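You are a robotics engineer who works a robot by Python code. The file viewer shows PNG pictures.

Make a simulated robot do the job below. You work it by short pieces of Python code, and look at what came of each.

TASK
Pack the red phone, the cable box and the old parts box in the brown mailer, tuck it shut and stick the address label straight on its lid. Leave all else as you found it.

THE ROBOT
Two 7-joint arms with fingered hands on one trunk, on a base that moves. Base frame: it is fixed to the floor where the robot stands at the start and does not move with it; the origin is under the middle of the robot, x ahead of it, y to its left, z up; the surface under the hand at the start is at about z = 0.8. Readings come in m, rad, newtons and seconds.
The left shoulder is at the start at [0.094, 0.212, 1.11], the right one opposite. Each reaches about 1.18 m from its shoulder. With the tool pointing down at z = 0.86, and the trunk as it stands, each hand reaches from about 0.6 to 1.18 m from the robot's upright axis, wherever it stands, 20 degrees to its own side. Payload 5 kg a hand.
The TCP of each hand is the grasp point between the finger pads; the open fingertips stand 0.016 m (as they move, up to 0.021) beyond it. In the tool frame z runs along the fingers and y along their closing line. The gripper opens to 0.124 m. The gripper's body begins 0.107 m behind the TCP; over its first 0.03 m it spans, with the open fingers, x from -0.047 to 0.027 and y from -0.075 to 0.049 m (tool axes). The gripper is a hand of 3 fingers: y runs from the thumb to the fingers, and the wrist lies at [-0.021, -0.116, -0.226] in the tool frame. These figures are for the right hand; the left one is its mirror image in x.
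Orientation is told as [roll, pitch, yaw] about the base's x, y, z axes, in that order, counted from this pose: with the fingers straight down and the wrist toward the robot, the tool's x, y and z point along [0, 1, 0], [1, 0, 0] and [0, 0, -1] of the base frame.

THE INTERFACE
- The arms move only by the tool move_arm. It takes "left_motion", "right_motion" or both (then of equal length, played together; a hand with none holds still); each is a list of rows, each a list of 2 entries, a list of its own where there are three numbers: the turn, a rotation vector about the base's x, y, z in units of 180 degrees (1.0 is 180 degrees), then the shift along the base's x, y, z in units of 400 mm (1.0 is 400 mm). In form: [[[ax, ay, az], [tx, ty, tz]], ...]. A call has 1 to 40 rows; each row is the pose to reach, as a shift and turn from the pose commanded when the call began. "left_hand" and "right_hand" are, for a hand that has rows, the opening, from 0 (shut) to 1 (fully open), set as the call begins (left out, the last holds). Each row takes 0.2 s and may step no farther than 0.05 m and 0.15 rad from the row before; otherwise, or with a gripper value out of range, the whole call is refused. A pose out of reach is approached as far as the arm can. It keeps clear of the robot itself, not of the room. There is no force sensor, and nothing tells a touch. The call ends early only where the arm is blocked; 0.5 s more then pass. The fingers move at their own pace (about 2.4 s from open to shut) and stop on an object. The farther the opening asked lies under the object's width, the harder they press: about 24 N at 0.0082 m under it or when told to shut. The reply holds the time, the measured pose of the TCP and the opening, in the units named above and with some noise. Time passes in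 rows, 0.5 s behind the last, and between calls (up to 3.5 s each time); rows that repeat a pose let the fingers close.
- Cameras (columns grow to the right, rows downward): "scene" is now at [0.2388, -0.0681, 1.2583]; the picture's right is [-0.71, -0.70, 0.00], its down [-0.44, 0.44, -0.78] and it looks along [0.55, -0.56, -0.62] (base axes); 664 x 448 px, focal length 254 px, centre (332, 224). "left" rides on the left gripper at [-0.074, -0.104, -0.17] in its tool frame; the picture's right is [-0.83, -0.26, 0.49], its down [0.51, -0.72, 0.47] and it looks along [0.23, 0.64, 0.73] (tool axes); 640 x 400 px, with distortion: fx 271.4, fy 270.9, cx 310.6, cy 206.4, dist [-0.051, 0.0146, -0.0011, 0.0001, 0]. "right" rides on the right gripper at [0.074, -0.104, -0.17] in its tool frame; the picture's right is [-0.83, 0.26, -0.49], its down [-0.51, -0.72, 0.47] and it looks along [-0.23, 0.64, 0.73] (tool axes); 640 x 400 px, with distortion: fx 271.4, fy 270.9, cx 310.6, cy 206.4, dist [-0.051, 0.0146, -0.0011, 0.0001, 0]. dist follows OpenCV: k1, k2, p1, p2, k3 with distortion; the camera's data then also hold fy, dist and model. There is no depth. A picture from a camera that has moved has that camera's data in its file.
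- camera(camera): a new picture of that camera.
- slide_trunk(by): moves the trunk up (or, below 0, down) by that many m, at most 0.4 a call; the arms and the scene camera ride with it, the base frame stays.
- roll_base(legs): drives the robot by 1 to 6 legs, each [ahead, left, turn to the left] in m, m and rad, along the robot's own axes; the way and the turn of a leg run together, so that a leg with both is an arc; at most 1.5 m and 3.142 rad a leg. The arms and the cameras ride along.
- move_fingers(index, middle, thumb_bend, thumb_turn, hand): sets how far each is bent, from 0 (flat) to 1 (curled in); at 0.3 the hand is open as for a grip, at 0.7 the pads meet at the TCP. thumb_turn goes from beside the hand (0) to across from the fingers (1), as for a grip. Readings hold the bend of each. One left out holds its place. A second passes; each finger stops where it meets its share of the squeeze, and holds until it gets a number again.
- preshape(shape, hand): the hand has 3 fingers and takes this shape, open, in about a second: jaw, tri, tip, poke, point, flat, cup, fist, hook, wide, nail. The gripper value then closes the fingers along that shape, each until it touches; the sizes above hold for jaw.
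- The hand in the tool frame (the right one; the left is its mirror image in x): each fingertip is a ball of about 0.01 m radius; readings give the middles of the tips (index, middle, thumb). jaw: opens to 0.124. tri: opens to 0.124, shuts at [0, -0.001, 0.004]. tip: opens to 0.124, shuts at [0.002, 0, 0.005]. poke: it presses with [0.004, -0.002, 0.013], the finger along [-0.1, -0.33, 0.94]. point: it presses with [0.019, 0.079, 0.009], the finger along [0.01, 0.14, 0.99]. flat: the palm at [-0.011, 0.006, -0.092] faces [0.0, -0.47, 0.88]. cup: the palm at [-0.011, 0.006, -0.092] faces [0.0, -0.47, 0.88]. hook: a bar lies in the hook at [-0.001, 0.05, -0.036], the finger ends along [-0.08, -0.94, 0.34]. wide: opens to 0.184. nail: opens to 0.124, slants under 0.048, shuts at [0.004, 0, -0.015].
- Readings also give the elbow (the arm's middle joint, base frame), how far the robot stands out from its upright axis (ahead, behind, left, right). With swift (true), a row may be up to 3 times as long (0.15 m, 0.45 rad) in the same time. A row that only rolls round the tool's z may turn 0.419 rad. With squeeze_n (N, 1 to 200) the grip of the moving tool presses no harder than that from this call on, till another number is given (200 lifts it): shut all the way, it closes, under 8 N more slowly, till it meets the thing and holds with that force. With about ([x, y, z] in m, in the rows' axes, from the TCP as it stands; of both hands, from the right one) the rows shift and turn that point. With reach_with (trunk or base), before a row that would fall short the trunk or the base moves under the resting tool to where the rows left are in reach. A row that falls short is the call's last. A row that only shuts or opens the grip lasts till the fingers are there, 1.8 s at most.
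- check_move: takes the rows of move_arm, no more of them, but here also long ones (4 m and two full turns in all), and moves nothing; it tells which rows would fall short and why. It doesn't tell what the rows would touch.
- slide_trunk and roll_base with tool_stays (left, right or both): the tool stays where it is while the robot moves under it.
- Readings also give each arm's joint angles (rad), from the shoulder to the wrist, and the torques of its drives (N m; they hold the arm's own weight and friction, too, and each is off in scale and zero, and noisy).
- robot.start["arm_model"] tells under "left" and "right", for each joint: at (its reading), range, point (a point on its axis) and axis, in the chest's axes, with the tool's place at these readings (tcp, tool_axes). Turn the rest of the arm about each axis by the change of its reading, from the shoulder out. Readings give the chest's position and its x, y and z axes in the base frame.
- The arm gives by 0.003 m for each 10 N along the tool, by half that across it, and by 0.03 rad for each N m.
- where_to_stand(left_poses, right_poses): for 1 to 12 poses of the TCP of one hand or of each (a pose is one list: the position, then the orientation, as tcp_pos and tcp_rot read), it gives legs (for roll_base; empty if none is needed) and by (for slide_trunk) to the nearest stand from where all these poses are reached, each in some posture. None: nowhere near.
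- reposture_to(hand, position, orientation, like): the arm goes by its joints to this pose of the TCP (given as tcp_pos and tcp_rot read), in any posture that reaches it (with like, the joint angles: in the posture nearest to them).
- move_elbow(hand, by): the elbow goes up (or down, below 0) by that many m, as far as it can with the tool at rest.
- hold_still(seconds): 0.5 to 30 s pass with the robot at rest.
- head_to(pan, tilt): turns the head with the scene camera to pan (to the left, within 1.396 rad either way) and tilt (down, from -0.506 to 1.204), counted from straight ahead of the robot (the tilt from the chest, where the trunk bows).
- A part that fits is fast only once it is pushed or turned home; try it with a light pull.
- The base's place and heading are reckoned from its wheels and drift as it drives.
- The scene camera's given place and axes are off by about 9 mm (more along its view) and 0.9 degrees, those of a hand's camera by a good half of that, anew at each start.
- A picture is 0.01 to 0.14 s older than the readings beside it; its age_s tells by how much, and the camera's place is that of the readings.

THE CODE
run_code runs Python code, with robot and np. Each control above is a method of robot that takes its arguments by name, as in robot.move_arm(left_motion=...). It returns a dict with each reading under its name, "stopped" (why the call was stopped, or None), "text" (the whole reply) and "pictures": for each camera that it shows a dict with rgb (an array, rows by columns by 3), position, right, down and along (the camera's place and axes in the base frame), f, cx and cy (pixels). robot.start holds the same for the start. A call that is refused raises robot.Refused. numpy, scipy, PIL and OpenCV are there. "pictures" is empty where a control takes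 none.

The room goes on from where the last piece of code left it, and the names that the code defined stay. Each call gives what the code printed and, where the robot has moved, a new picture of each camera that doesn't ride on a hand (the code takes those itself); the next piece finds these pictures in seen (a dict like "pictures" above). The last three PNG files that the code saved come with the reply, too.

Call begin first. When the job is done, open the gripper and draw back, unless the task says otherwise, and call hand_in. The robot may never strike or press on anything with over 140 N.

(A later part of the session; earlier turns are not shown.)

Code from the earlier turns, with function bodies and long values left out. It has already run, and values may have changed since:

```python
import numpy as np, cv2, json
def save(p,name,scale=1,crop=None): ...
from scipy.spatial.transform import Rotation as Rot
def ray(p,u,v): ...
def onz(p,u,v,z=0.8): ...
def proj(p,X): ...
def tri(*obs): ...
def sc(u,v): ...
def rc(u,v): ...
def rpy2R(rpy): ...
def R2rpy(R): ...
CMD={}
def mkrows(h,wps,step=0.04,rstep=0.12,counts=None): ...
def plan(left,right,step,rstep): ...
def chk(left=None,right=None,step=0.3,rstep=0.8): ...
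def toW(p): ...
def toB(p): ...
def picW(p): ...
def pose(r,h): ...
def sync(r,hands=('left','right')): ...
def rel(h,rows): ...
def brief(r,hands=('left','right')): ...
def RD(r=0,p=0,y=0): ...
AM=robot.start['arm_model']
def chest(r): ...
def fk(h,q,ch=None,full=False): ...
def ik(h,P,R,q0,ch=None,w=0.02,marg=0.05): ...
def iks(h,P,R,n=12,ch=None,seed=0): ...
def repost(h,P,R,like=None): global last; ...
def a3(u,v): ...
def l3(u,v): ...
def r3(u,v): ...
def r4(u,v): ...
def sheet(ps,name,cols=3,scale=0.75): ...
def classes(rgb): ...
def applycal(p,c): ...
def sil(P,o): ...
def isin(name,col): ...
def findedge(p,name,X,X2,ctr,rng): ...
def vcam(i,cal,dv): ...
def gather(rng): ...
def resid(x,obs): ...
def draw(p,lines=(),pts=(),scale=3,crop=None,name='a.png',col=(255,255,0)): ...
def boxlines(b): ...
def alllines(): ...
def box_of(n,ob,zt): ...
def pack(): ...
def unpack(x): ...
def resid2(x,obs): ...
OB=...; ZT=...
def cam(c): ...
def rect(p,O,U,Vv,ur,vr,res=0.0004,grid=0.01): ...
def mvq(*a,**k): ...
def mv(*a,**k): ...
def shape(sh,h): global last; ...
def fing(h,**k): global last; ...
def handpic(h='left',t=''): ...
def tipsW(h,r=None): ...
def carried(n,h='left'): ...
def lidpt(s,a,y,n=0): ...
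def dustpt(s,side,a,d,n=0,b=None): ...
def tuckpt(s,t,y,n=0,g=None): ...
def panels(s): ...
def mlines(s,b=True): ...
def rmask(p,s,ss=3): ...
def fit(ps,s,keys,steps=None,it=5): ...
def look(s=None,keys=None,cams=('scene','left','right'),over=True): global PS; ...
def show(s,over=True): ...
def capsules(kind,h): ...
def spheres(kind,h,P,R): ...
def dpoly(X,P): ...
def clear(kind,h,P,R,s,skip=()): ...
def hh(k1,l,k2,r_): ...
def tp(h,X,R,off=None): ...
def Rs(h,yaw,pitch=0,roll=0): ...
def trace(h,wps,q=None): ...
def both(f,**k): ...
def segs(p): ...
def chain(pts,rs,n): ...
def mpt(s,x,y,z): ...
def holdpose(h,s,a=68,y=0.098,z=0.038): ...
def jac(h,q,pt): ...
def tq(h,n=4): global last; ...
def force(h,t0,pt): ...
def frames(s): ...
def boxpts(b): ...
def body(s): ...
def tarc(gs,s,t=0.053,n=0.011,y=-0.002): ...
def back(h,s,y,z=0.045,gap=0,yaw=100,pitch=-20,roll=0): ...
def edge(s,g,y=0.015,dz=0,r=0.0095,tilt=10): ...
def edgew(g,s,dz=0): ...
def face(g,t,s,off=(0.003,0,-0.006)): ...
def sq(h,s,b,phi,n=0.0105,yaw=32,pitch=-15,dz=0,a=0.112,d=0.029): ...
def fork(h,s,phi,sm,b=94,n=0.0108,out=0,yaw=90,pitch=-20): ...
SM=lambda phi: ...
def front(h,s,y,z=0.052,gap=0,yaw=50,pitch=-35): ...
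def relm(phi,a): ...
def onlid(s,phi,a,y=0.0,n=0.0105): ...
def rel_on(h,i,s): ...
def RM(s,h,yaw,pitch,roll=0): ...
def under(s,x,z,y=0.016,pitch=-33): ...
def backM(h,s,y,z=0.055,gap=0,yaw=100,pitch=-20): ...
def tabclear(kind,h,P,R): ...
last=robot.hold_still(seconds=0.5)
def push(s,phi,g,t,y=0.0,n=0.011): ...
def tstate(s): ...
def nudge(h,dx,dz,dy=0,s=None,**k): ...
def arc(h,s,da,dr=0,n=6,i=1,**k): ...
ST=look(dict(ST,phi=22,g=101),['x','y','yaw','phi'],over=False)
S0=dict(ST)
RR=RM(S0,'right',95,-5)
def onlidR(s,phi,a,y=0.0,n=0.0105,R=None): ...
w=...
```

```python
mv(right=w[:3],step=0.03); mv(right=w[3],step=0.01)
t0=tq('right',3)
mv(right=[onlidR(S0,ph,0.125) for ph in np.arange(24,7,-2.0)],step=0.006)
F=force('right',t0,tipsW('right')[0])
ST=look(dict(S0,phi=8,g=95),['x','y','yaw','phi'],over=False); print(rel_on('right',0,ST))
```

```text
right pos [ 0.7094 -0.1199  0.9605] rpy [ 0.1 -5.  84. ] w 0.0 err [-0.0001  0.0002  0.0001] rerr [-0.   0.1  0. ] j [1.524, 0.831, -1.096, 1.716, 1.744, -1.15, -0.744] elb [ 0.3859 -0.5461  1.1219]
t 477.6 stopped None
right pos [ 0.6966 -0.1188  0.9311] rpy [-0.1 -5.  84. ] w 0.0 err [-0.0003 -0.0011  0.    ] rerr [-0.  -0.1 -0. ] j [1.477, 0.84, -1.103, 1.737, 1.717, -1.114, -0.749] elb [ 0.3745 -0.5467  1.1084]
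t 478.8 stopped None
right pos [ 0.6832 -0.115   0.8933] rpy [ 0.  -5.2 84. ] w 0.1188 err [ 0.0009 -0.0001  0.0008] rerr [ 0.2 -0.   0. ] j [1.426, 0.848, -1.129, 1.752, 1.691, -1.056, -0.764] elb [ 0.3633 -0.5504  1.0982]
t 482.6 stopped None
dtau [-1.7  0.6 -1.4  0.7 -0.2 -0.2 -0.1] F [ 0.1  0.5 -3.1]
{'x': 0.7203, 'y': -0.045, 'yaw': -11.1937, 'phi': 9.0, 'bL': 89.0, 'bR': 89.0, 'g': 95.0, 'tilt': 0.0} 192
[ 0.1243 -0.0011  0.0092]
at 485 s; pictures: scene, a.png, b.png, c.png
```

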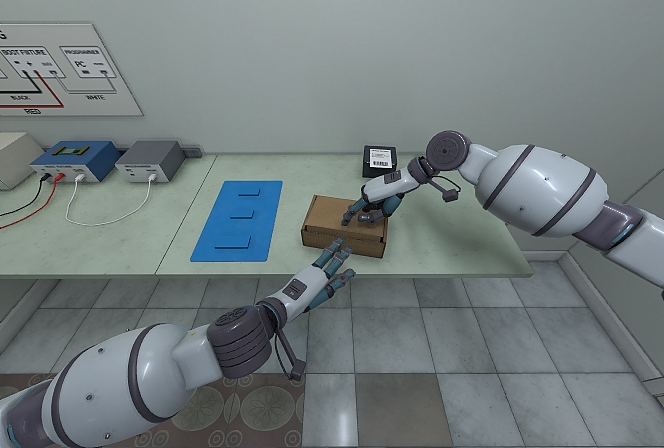

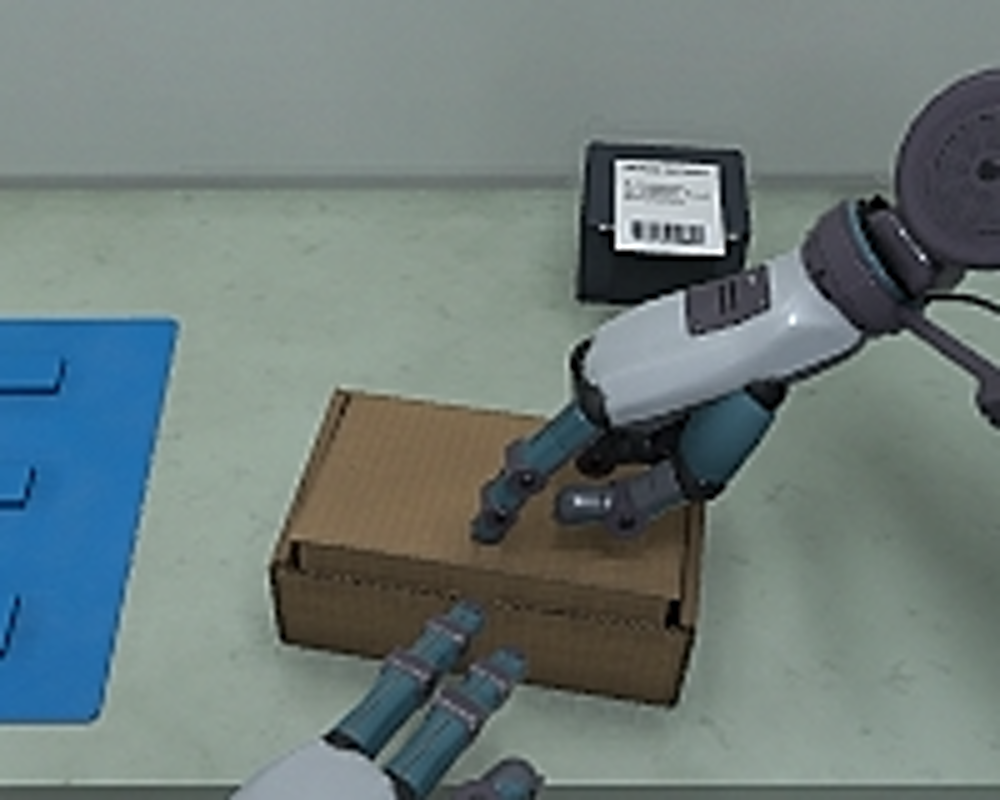

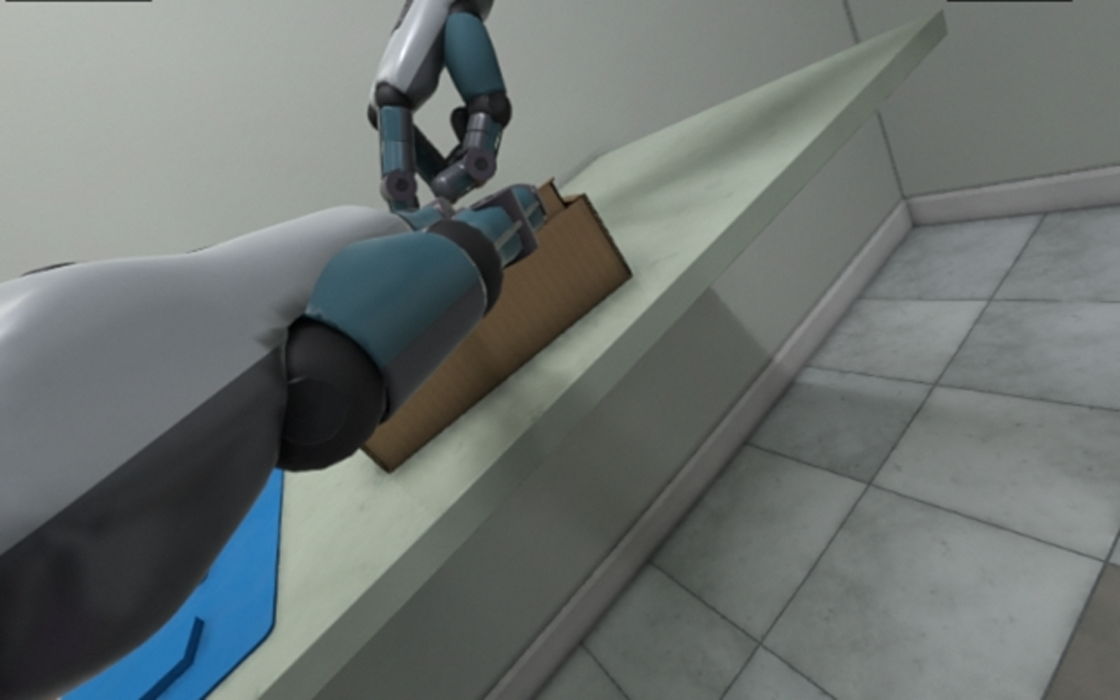

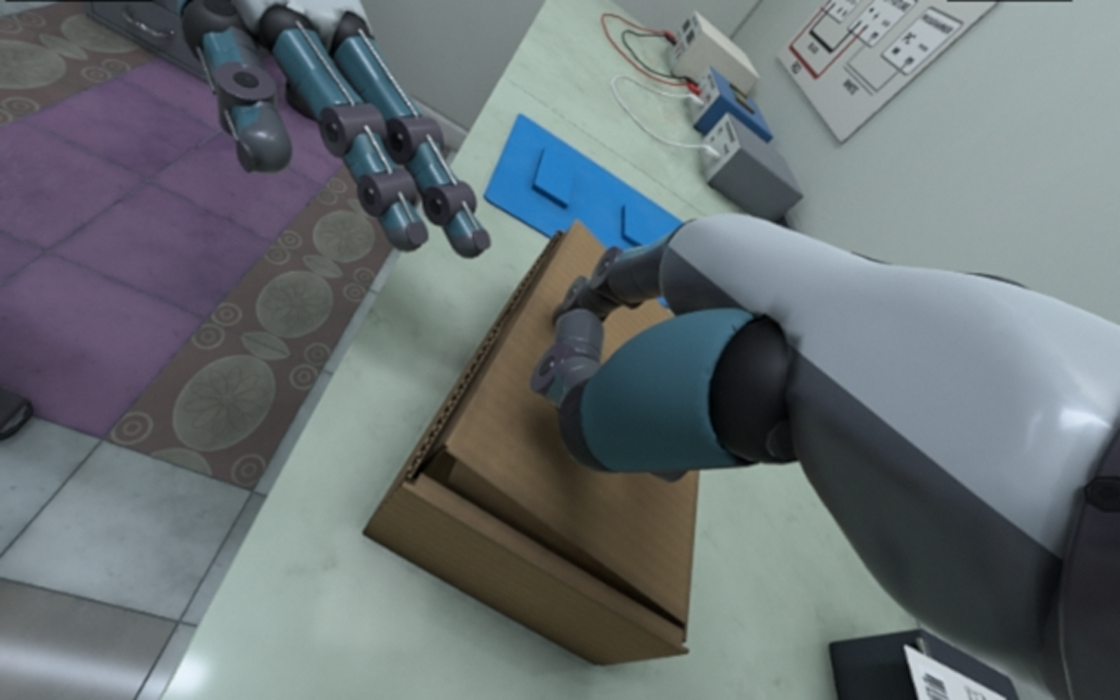

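```python
for ph in (5,2,0,-1):
    mv(right=onlidR(S0,ph,0.125),step=0.003,quiet=True)
    F=force('right',t0,tipsW('right')[0]); print(ph,tipsW('right')[0].round(4),last['right_fingertips'][0])
    if F[2]<-14: break
ST=look(dict(S0,phi=1,g=90),['x','y','yaw','phi'],over=False); print(rel_on('right',0,ST))
```

```text
dtau [-2.   0.8 -1.3  0.8 -0.1 -0.2 -0. ] F [ 1.2  0.8 -3.9]
5 [ 0.6693 -0.0362  0.8942] [0.0193, 0.0773, -0.0005]
dtau [-1.5  0.8 -1.2  1.  -0.2 -0.1  0. ] F [ 0.1  0.4 -2.6]
2 [ 0.671  -0.0356  0.8885] [0.0175, 0.0786, 0.0]
dtau [-1.5  0.7 -1.4  1.5 -0.1 -0.2  0. ] F [-3.7 -1.3 -0.1]
0 [ 0.669  -0.0344  0.8825] [0.0191, 0.079, 0.0002]
dtau [-1.5  0.9 -1.3  1.  -0.2 -0.2  0. ] F [-0.7 -0.4 -0.9]
-1 [ 0.6679 -0.0377  0.8801] [0.0193, 0.0772, -0.0005]
{'x': 0.7203, 'y': -0.0455, 'yaw': -11.475, 'phi': 1.0, 'bL': 89.0, 'bR': 89.0, 'g': 90.0, 'tilt': 0.0} 216
[ 0.1265 -0.0028  0.0064]
at 497 s; pictures: scene, a.png, b.png, c.png
```

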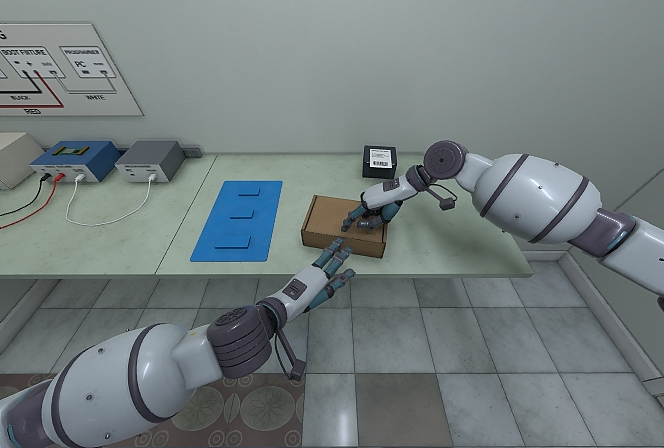

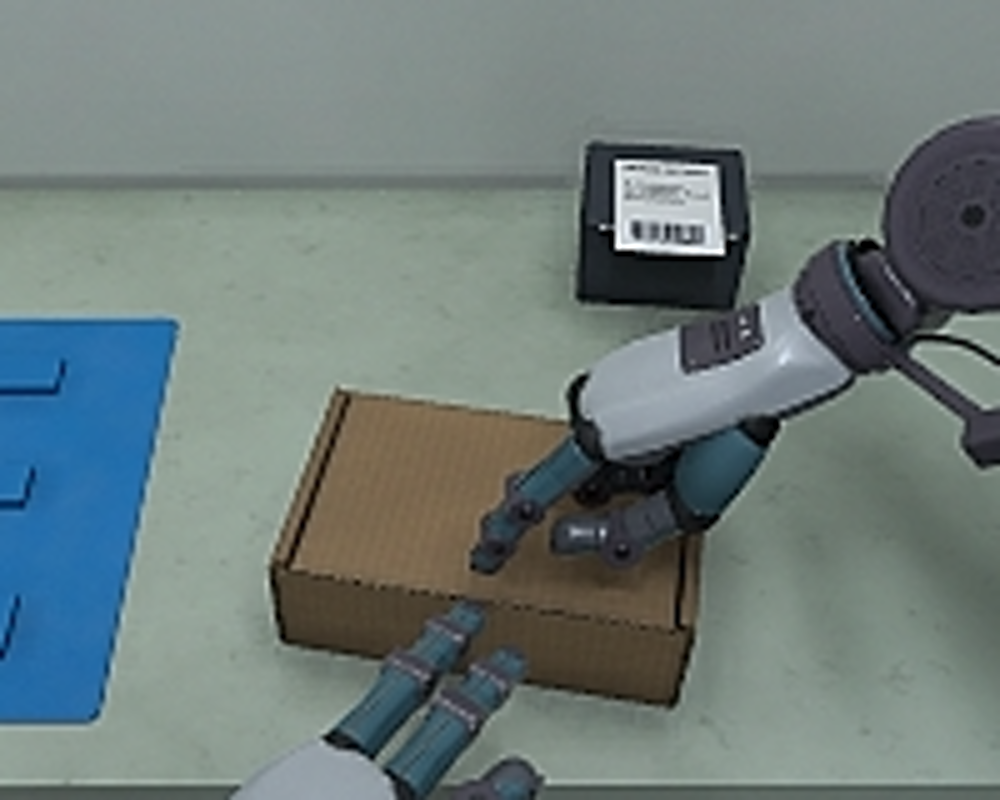

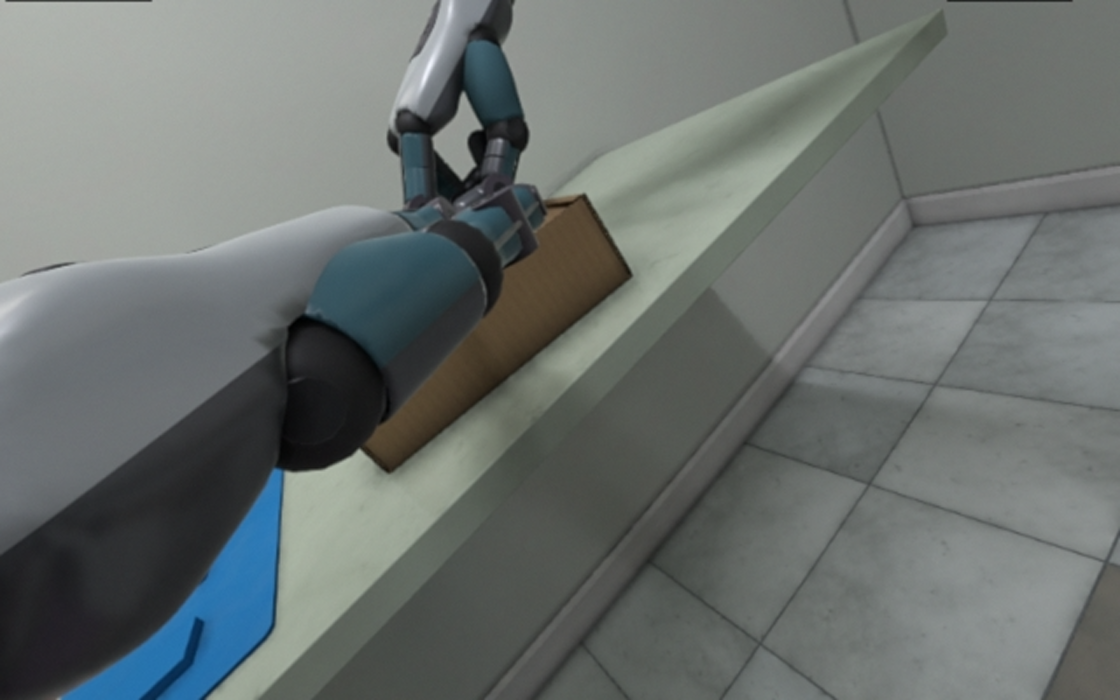

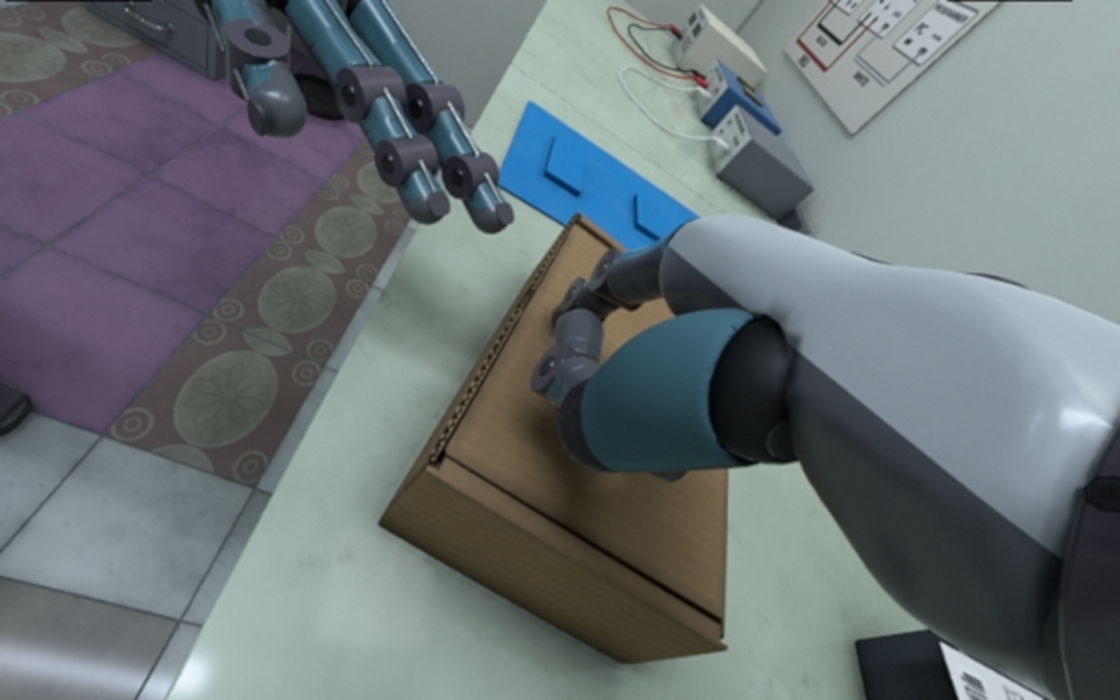

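```python
for ph in (-2,-3,-4):
    mv(right=onlidR(S0,ph,0.125),step=0.003,quiet=True)
    F=force('right',t0,tipsW('right')[0]); print(ph,tipsW('right')[0].round(4),last['right_fingertips'][0])
    if F[2]<-7: break
p1=cam('right')
last=robot.hold_still(seconds=2)
mv(right=onlidR(S0,0,0.125,n=0.018),step=0.003,quiet=True)
mv(right=tp('right',mpt(S0,-0.07,-0.12,0.14),RR),step=0.03)
ST=look(dict(S0,phi=0,g=90),['x','y','yaw','phi'],over=False)
```

```text
dtau [-2.5  1.2 -1.9  1.  -0.2 -0.2 -0. ] F [-0.1  0.4 -4.2]
-2 [ 0.6687 -0.0377  0.8775] [0.0188, 0.0762, -0.0004]
dtau [-3.3  1.1 -3.2  0.7 -0.5 -0.4 -0. ] F [-4.4 -1.7 -2.9]
-3 [ 0.6684 -0.035   0.8769] [0.0195, 0.078, 0.0]
dtau [-4.4  1.1 -4.5 -0.5 -0.8 -0.6 -0.1] F [-0.8  0.4 -7.9]
-4 [ 0.6677 -0.0363  0.8772] [0.0195, 0.078, 0.0]
right pos [ 0.64   -0.2301  0.9339] rpy [-0.1 -4.9 83.9] w 0.0 err [ 0.0014 -0.0015  0.0007] rerr [-0.1 -0.1 -0.1] j [1.391, 1.084, -1.054, 1.852, 1.848, -1.105, -0.894] elb [ 0.2863 -0.6241  1.1377]
t 510.2 stopped None
{'x': 0.72, 'y': -0.0447, 'yaw': -11.1937, 'phi': 0.0, 'bL': 89.0, 'bR': 89.0, 'g': 90.0, 'tilt': 0.0} 127
at 510 s; pictures: scene, a.png, b.png, c.png
```

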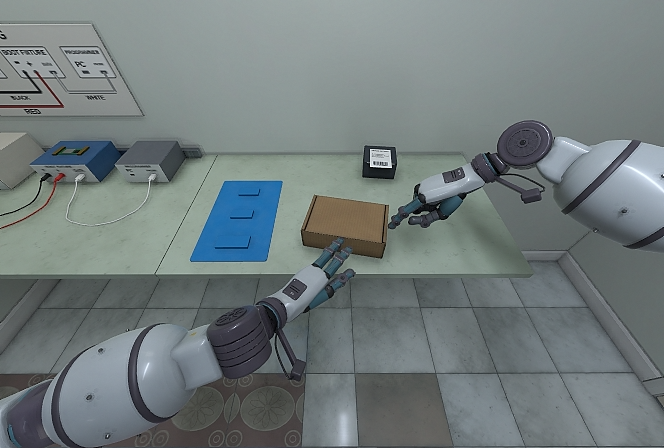

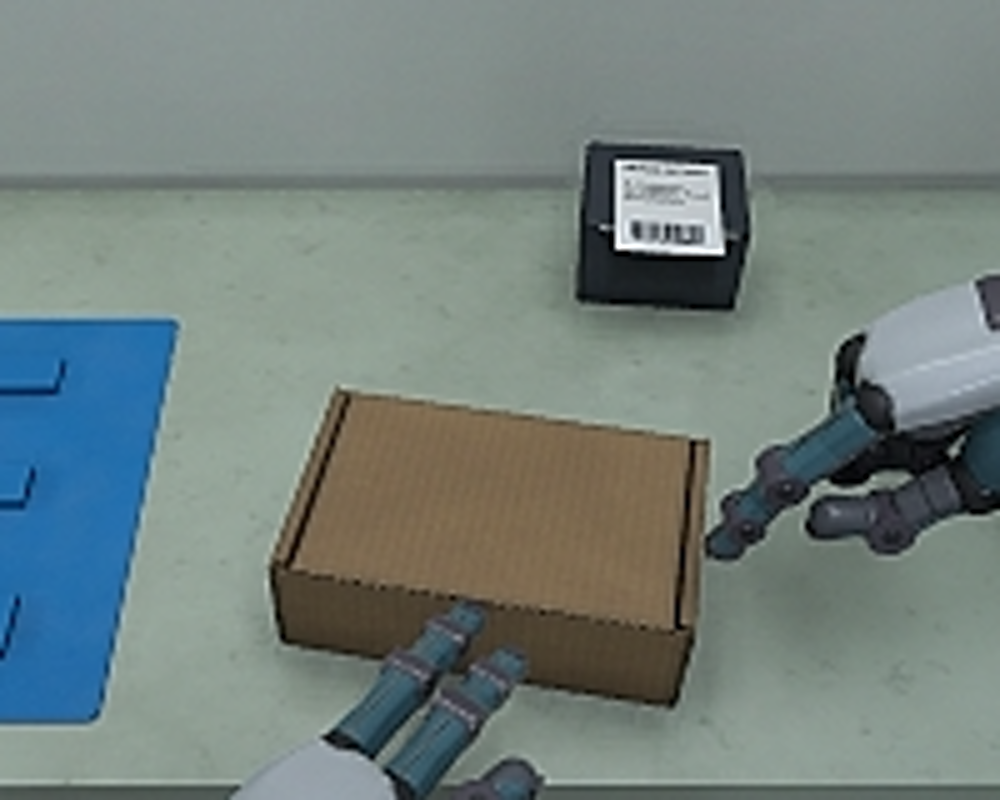

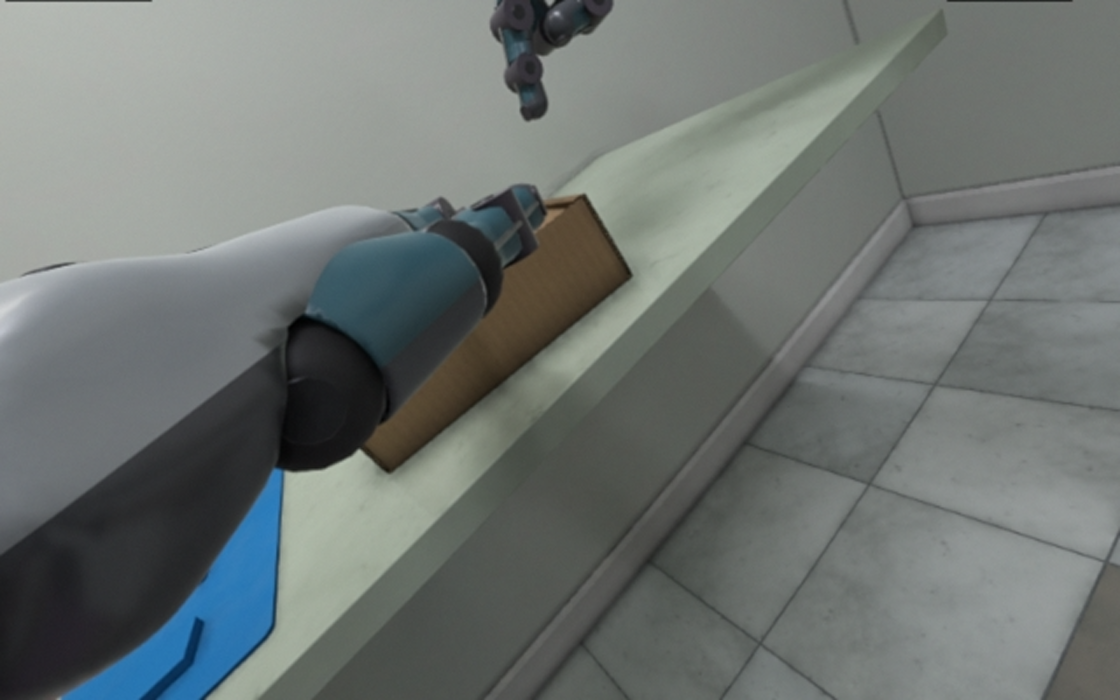

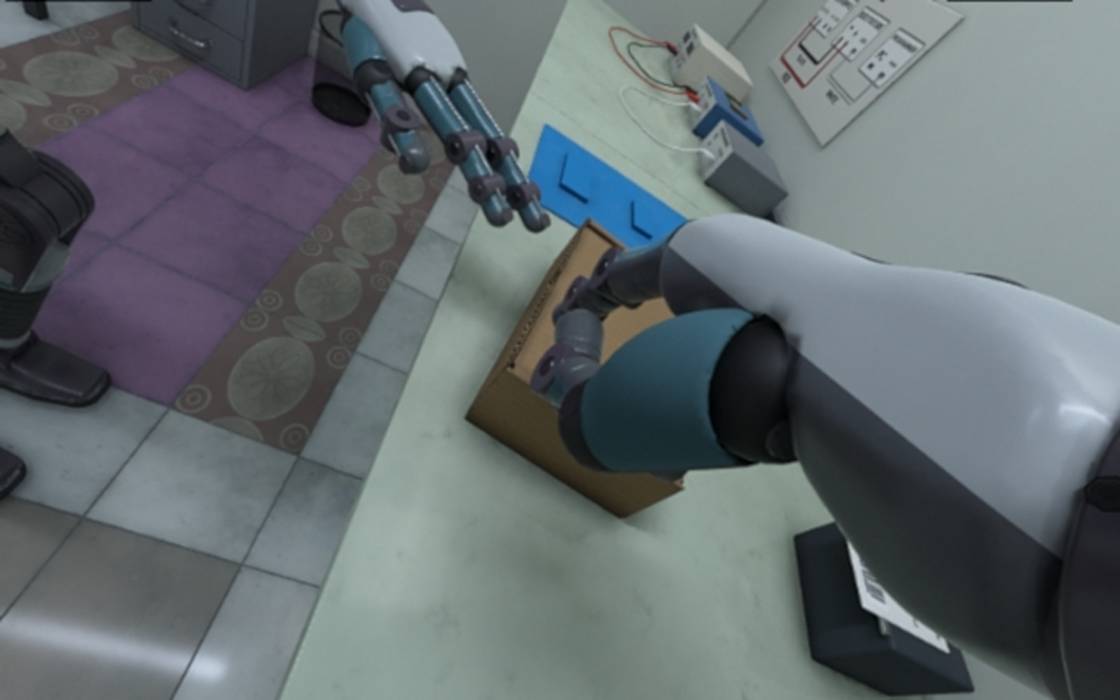

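```python
S0=dict(ST)
wl=[(CMD['left'][0]+np.array([-0.0,0.10,0.04]),RM(S0,'left',35,-25)),(np.array([0.58,0.22,0.93]),Rs('left',60,-20))]
wr=[tp('right',mpt(S0,-0.11,-0.14,0.13),Rs('right',55,-15)),front('right',S0,-0.10,z=0.11,gap=0.025,yaw=35,pitch=-20)]
trace('left',wl); trace('right',wr+[front('right',S0,-0.10,z=0.045,gap=0.0,yaw=35,pitch=-20)])
for a,b in zip(wl,wr): print(hh('flat',a,'point',b),clear('flat','left',*a,S0),clear('point','right',*b,S0))
print(clear('point','right',*front('right',S0,-0.10,z=0.045,gap=0.0,yaw=35,pitch=-20),S0))
print(AM['right']['range'],AM['right']['axis'])
```

```text
left [ 0.94  1.25 -1.13  2.38  0.26 -0.42  0.79] marg 0.13 0.0 0.0
left [ 0.9   1.29 -0.73  2.14  1.71 -0.59 -0.59] marg 0.38 0.0 0.0
right [ 1.17  1.39 -1.1   2.21  1.47 -0.49 -0.28] marg 0.3 0.0 0.0
right [ 0.55  1.17 -0.57  2.38  0.52 -0.68  0.57] marg 0.13 0.0 0.0
right [ 0.55  1.09 -0.63  2.24  0.48 -0.59  0.5 ] marg 0.27 0.0 0.0
(184, 'idx2', 'idx2') {} {}
(243, 'idx2', 'idx2') {} {}
{'lid': (12, 'idx1'), 'R': (16, 'idx2'), 'T': (2, 'idx2'), 'wR': (7, 'idx1'), 'wF': (-2, 'idx2')}
[[-1.15192, 2.96706], [-0.40143, 2.56563], [-2.56563, 2.56563], [0.03491, 2.51327], [-2.86234, 2.86234], [-2.00713, 2.00713], [-3.00197, 3.00197]] [[0.0, -1.0, 0.0], [-0.71, 0.0, -0.7042], [-0.5884, -0.5494, 0.5932], [0.2472, 0.5763, 0.7789], [0.9146, -0.4044, 0.0089], [0.251, 0.5848, 0.7714], [0.9509, -0.0002, -0.3094]]
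at 510 s; pictures: none, as the robot has not moved
```

```python
mv(left=wl,right=wr,step=0.035)
mv(right=[front('right',S0,-0.10,z=0.04,gap=0.02,yaw=35,pitch=-20),front('right',S0,-0.10,z=0.04,gap=0.002,yaw=35,pitch=-20)],step=0.015)
Sf=dict(S0,x=0.7245,y=-0.044,yaw=-2.5)
mv(right=front('right',Sf,-0.10,z=0.04,gap=0.0,yaw=35,pitch=-20),step=0.003)
ST=look(Sf,['x','y','yaw','phi'])
```

```text
left pos [0.5807 0.2197 0.9294] rpy [  0.1 -19.9 -59.9] w 0.1187 err [ 0.0007 -0.0003 -0.0006] rerr [ 0.2 -0.   0.1] j [1.354, 1.363, -1.248, 2.143, 1.81, -0.456, -0.62] elb [0.1761 0.667  1.1961]
right pos [ 0.5428 -0.1785  0.8825] rpy [  0.2 -19.7  35. ] w 0.0 err [-0.001   0.0006 -0.0008] rerr [0.  0.4 0. ] j [0.867, 1.279, -0.935, 2.386, 0.382, -0.609, 0.813] elb [ 0.158  -0.6639  1.124 ]
t 512.8 stopped None
right pos [ 0.5668 -0.185   0.8132] rpy [  0.2 -19.8  35.2] w 0.0 err [ 0.0005 -0.0015 -0.0001] rerr [0.  0.2 0.2] j [0.806, 1.197, -0.956, 2.243, 0.305, -0.52, 0.782] elb [ 0.162  -0.6503  1.0879]
t 514.7 stopped None
right pos [ 0.5844 -0.1986  0.8129] rpy [  0.1 -19.7  35.3] w 0.119 err [-0.0019 -0.0008 -0.0004] rerr [-0.1  0.3  0.3] j [0.859, 1.204, -0.991, 2.192, 0.363, -0.478, 0.745] elb [ 0.1696 -0.648   1.0927]
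t 517.1 stopped None
{'x': 0.7315, 'y': -0.047, 'yaw': -5.7812, 'phi': 0.0, 'bL': 89.0, 'bR': 89.0, 'g': 90.0, 'tilt': 0.0} 182
at 517 s; pictures: scene, a.png, b.png, c.png
```

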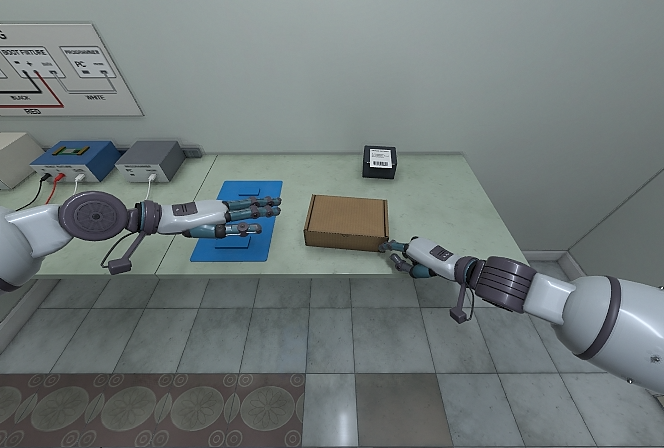

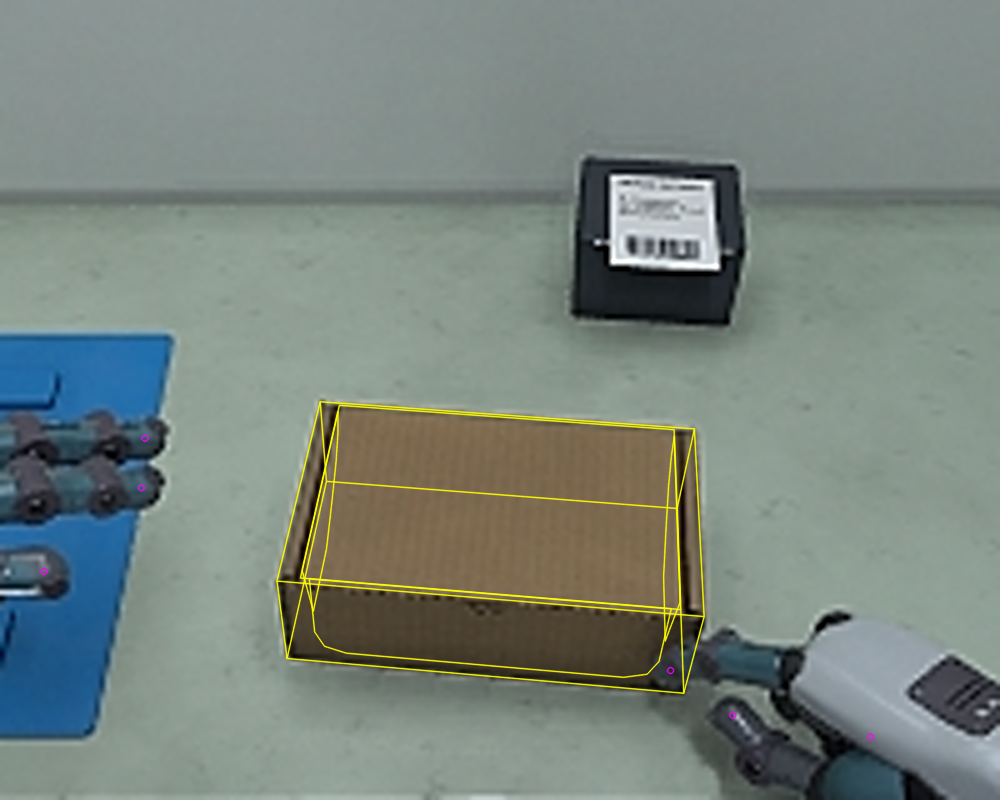

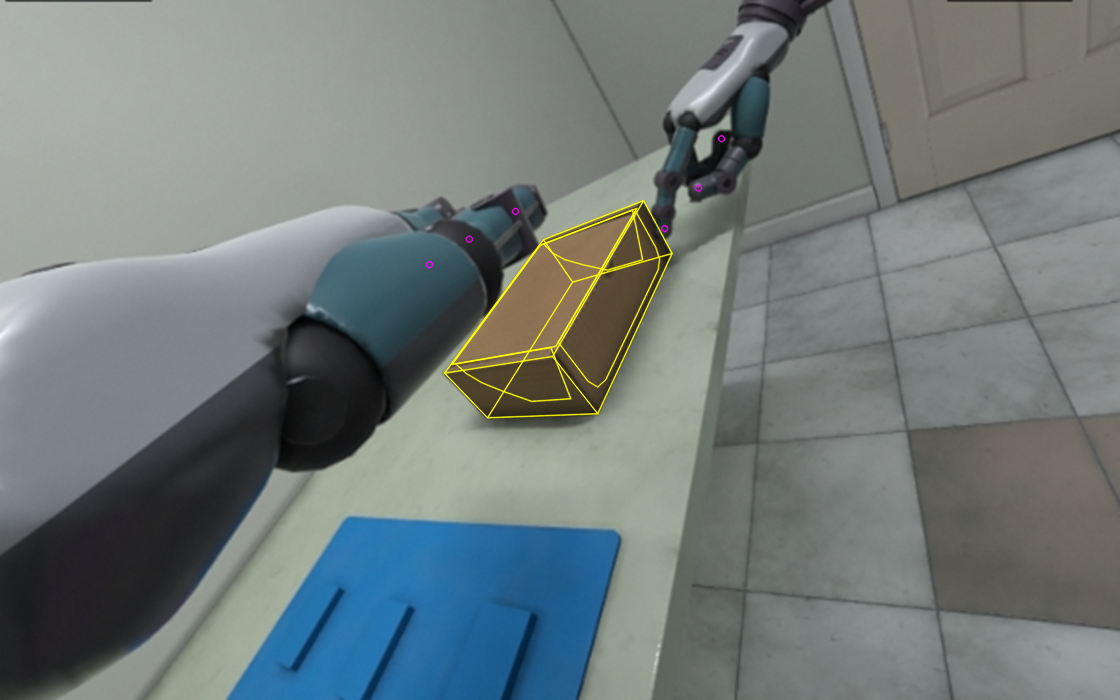

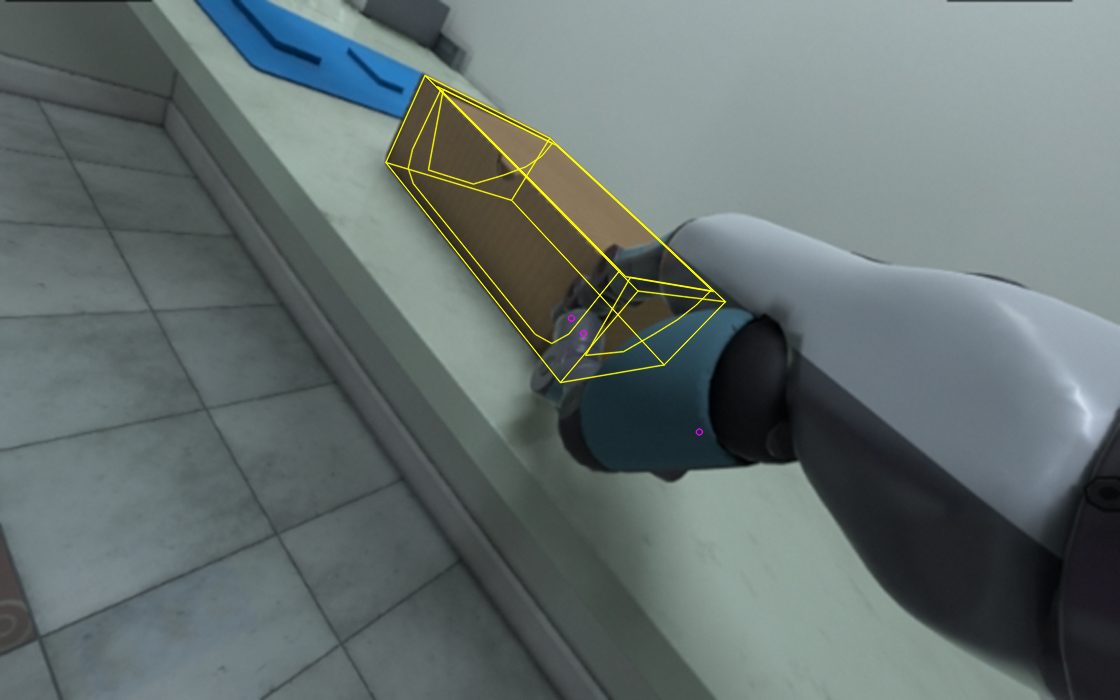

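```python
S0=dict(ST)
mv(left=(np.array([0.70,0.20,0.97]),Rs('left',80,-12)),quiet=True)
shape('point','left')
wl=[back('left',S0,0.092,z=0.15,gap=0.02,yaw=88,pitch=-12),back('left',S0,0.092,z=0.05,gap=0.015,yaw=88,pitch=-12),back('left',S0,0.092,z=0.05,gap=0.002,yaw=88,pitch=-12)]
for a in wl: print(clear('point','left',*a,S0))
mv(left=wl[:2],step=0.03,quiet=True); mv(left=wl[2],step=0.006,quiet=True)
Sf=dict(S0,x=0.7225,y=-0.047,yaw=0.3)
mv(left=back('left',Sf,0.092,z=0.05,gap=0.0,yaw=88,pitch=-12),right=front('right',Sf,-0.10,z=0.04,gap=0.0,yaw=35,pitch=-20),step=0.003)
ST=look(Sf,['x','y','yaw','phi'])
```

```text
{}
{'lid': (13, 'idx1'), 'L': (19, 'idx1'), 'wB': (10, 'th2'), 'wL': (10, 'th2')}
{'lid': (0, 'idx1'), 'L': (6, 'idx1'), 'wB': (-2, 'idx1'), 'wL': (4, 'idx1')}
left pos [0.8229 0.1234 0.8328] rpy [  0.2 -12.1 -88. ] w 0.0004 err [-0.0003  0.001  -0.001 ] rerr [-0.1 -0.2  0. ] j [1.513, 0.602, -1.203, 1.134, 2.0, -1.126, -1.302] elb [0.4343 0.4538 1.088 ]
right pos [ 0.5891 -0.2052  0.8136] rpy [  0.1 -19.8  35.1] w 0.119 err [ 0.     -0.0002  0.0003] rerr [-0.   0.2  0.2] j [0.864, 1.213, -0.995, 2.18, 0.379, -0.459, 0.737] elb [ 0.1715 -0.6536  1.1015]
t 525.1 stopped None
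{'x': 0.7225, 'y': -0.046, 'yaw': 0.675, 'phi': 3.0, 'bL': 89.0, 'bR': 89.0, 'g': 90.0, 'tilt': 0.0} 854
at 525 s; pictures: scene, a.png, b.png, c.png
```

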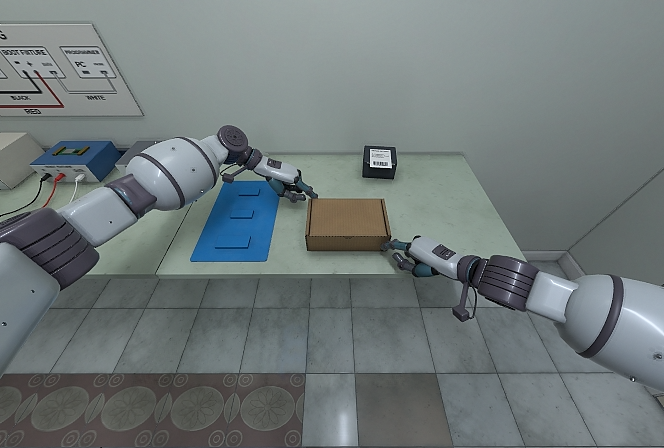

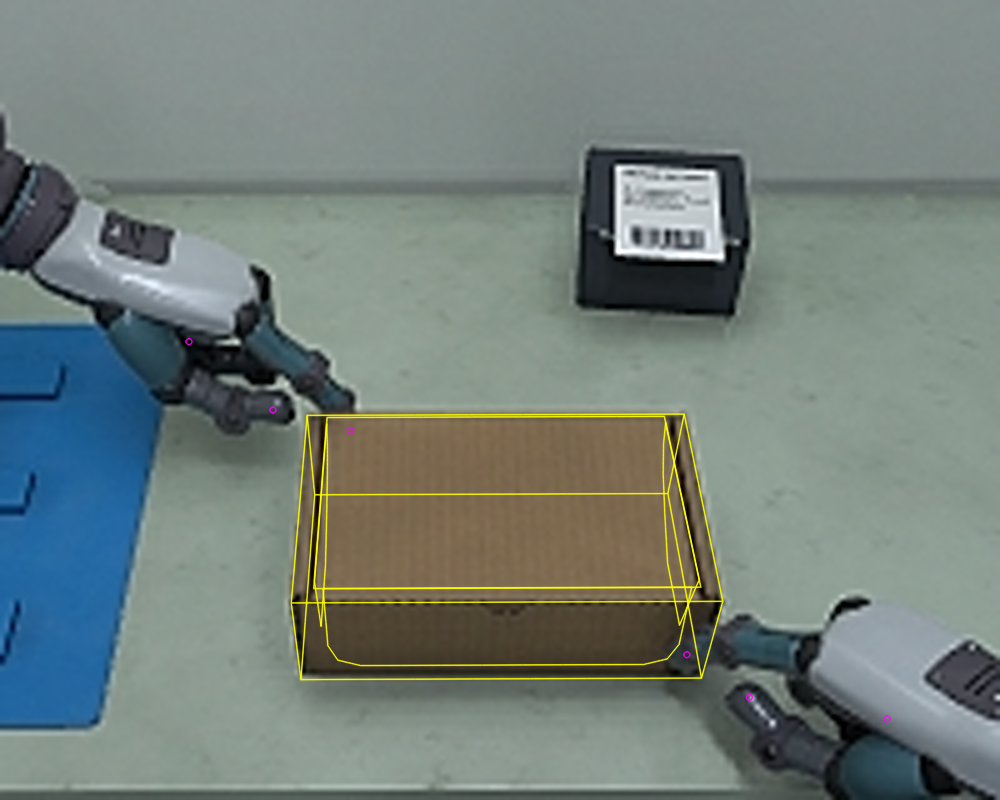

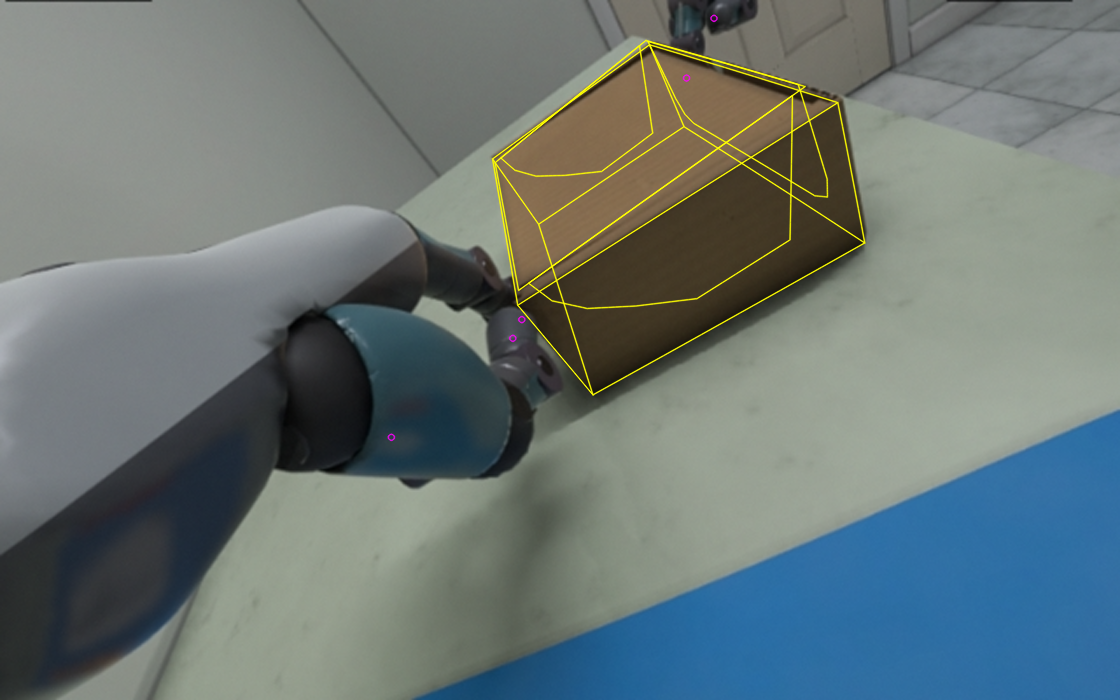

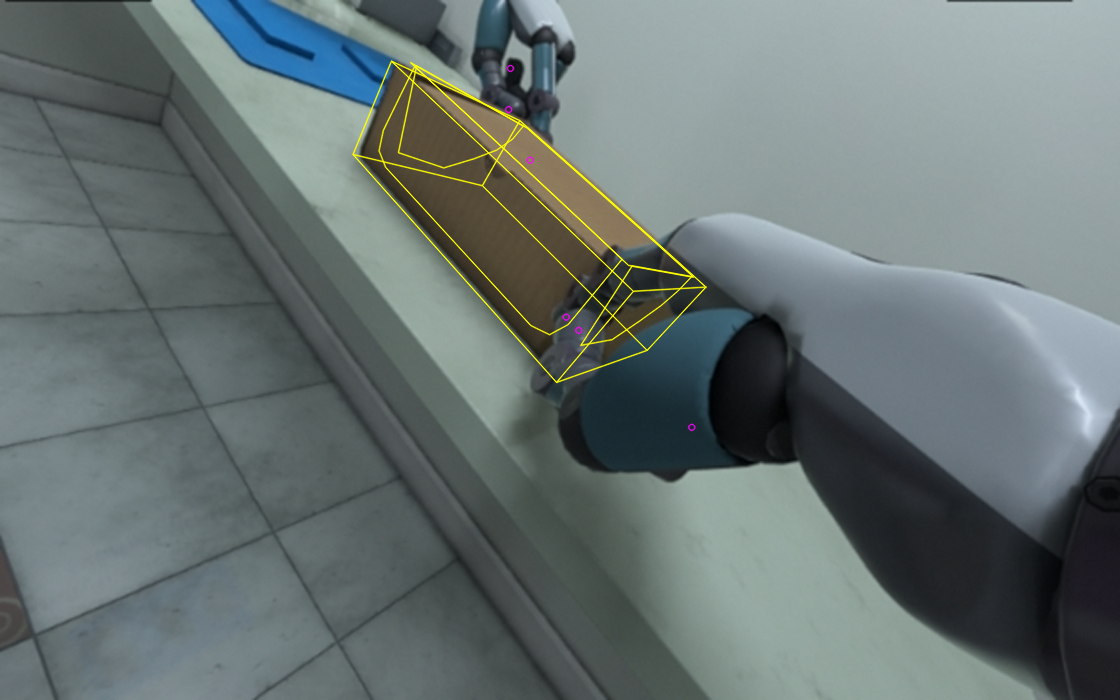

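```python
S0=dict(ST,phi=0)
wl=[back('left',S0,0.092,z=0.05,gap=0.015,yaw=88,pitch=-12),back('left',S0,0.11,z=0.17,gap=0.025,yaw=88,pitch=-12)]
wr=[front('right',S0,-0.105,z=0.045,gap=0.02,yaw=35,pitch=-20),front('right',S0,-0.16,z=0.17,gap=0.01,yaw=40,pitch=-20)]
mv(left=wl,right=wr,step=0.02)
ST=look(S0,['x','y','yaw'],over=False)
def PU(yaw,pitch=0,roll=0):
    # palm up: tool z forward, tool y down; pitch>0 fingers point down; yaw about world z
    B=np.array([[0,-1,0],[0,0,-1],[1,0,0.]]).T
    return Rot.from_euler('ZYX',[yaw,pitch,roll],degrees=True).as_matrix()@B
print(OB['disp'],OB['label'],ZT)
```

```text
left pos [0.8476 0.1427 0.9521] rpy [  0.1 -12.1 -88.1] w 0.0004 err [ 0.0003  0.0005 -0.0017] rerr [-0.1 -0.1 -0.1] j [1.658, 0.627, -1.189, 1.138, 2.035, -1.241, -1.215] elb [0.4512 0.4667 1.144 ]
right pos [ 0.5857 -0.2693  0.9427] rpy [ -0.3 -20.1  40.2] w 0.119 err [ 0.     -0.0005 -0.0006] rerr [-0.2 -0.3  0. ] j [1.121, 1.473, -1.038, 2.258, 1.044, -0.37, 0.278] elb [ 0.1334 -0.6894  1.2203]
t 527.5 stopped None
{'x': 0.7235, 'y': -0.0465, 'yaw': 0.5813, 'phi': 0.0, 'bL': 89.0, 'bR': 89.0, 'g': 90.0, 'tilt': 0.0} 277
[ 1.0436 -0.1801 -0.0982  0.1075  0.1187  0.0732] [ 1.0131 -0.1771 -0.0939  0.1167  0.0772  0.0759] 0.800020682797019
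at 528 s; pictures: scene, a.png, b.png, c.png
```

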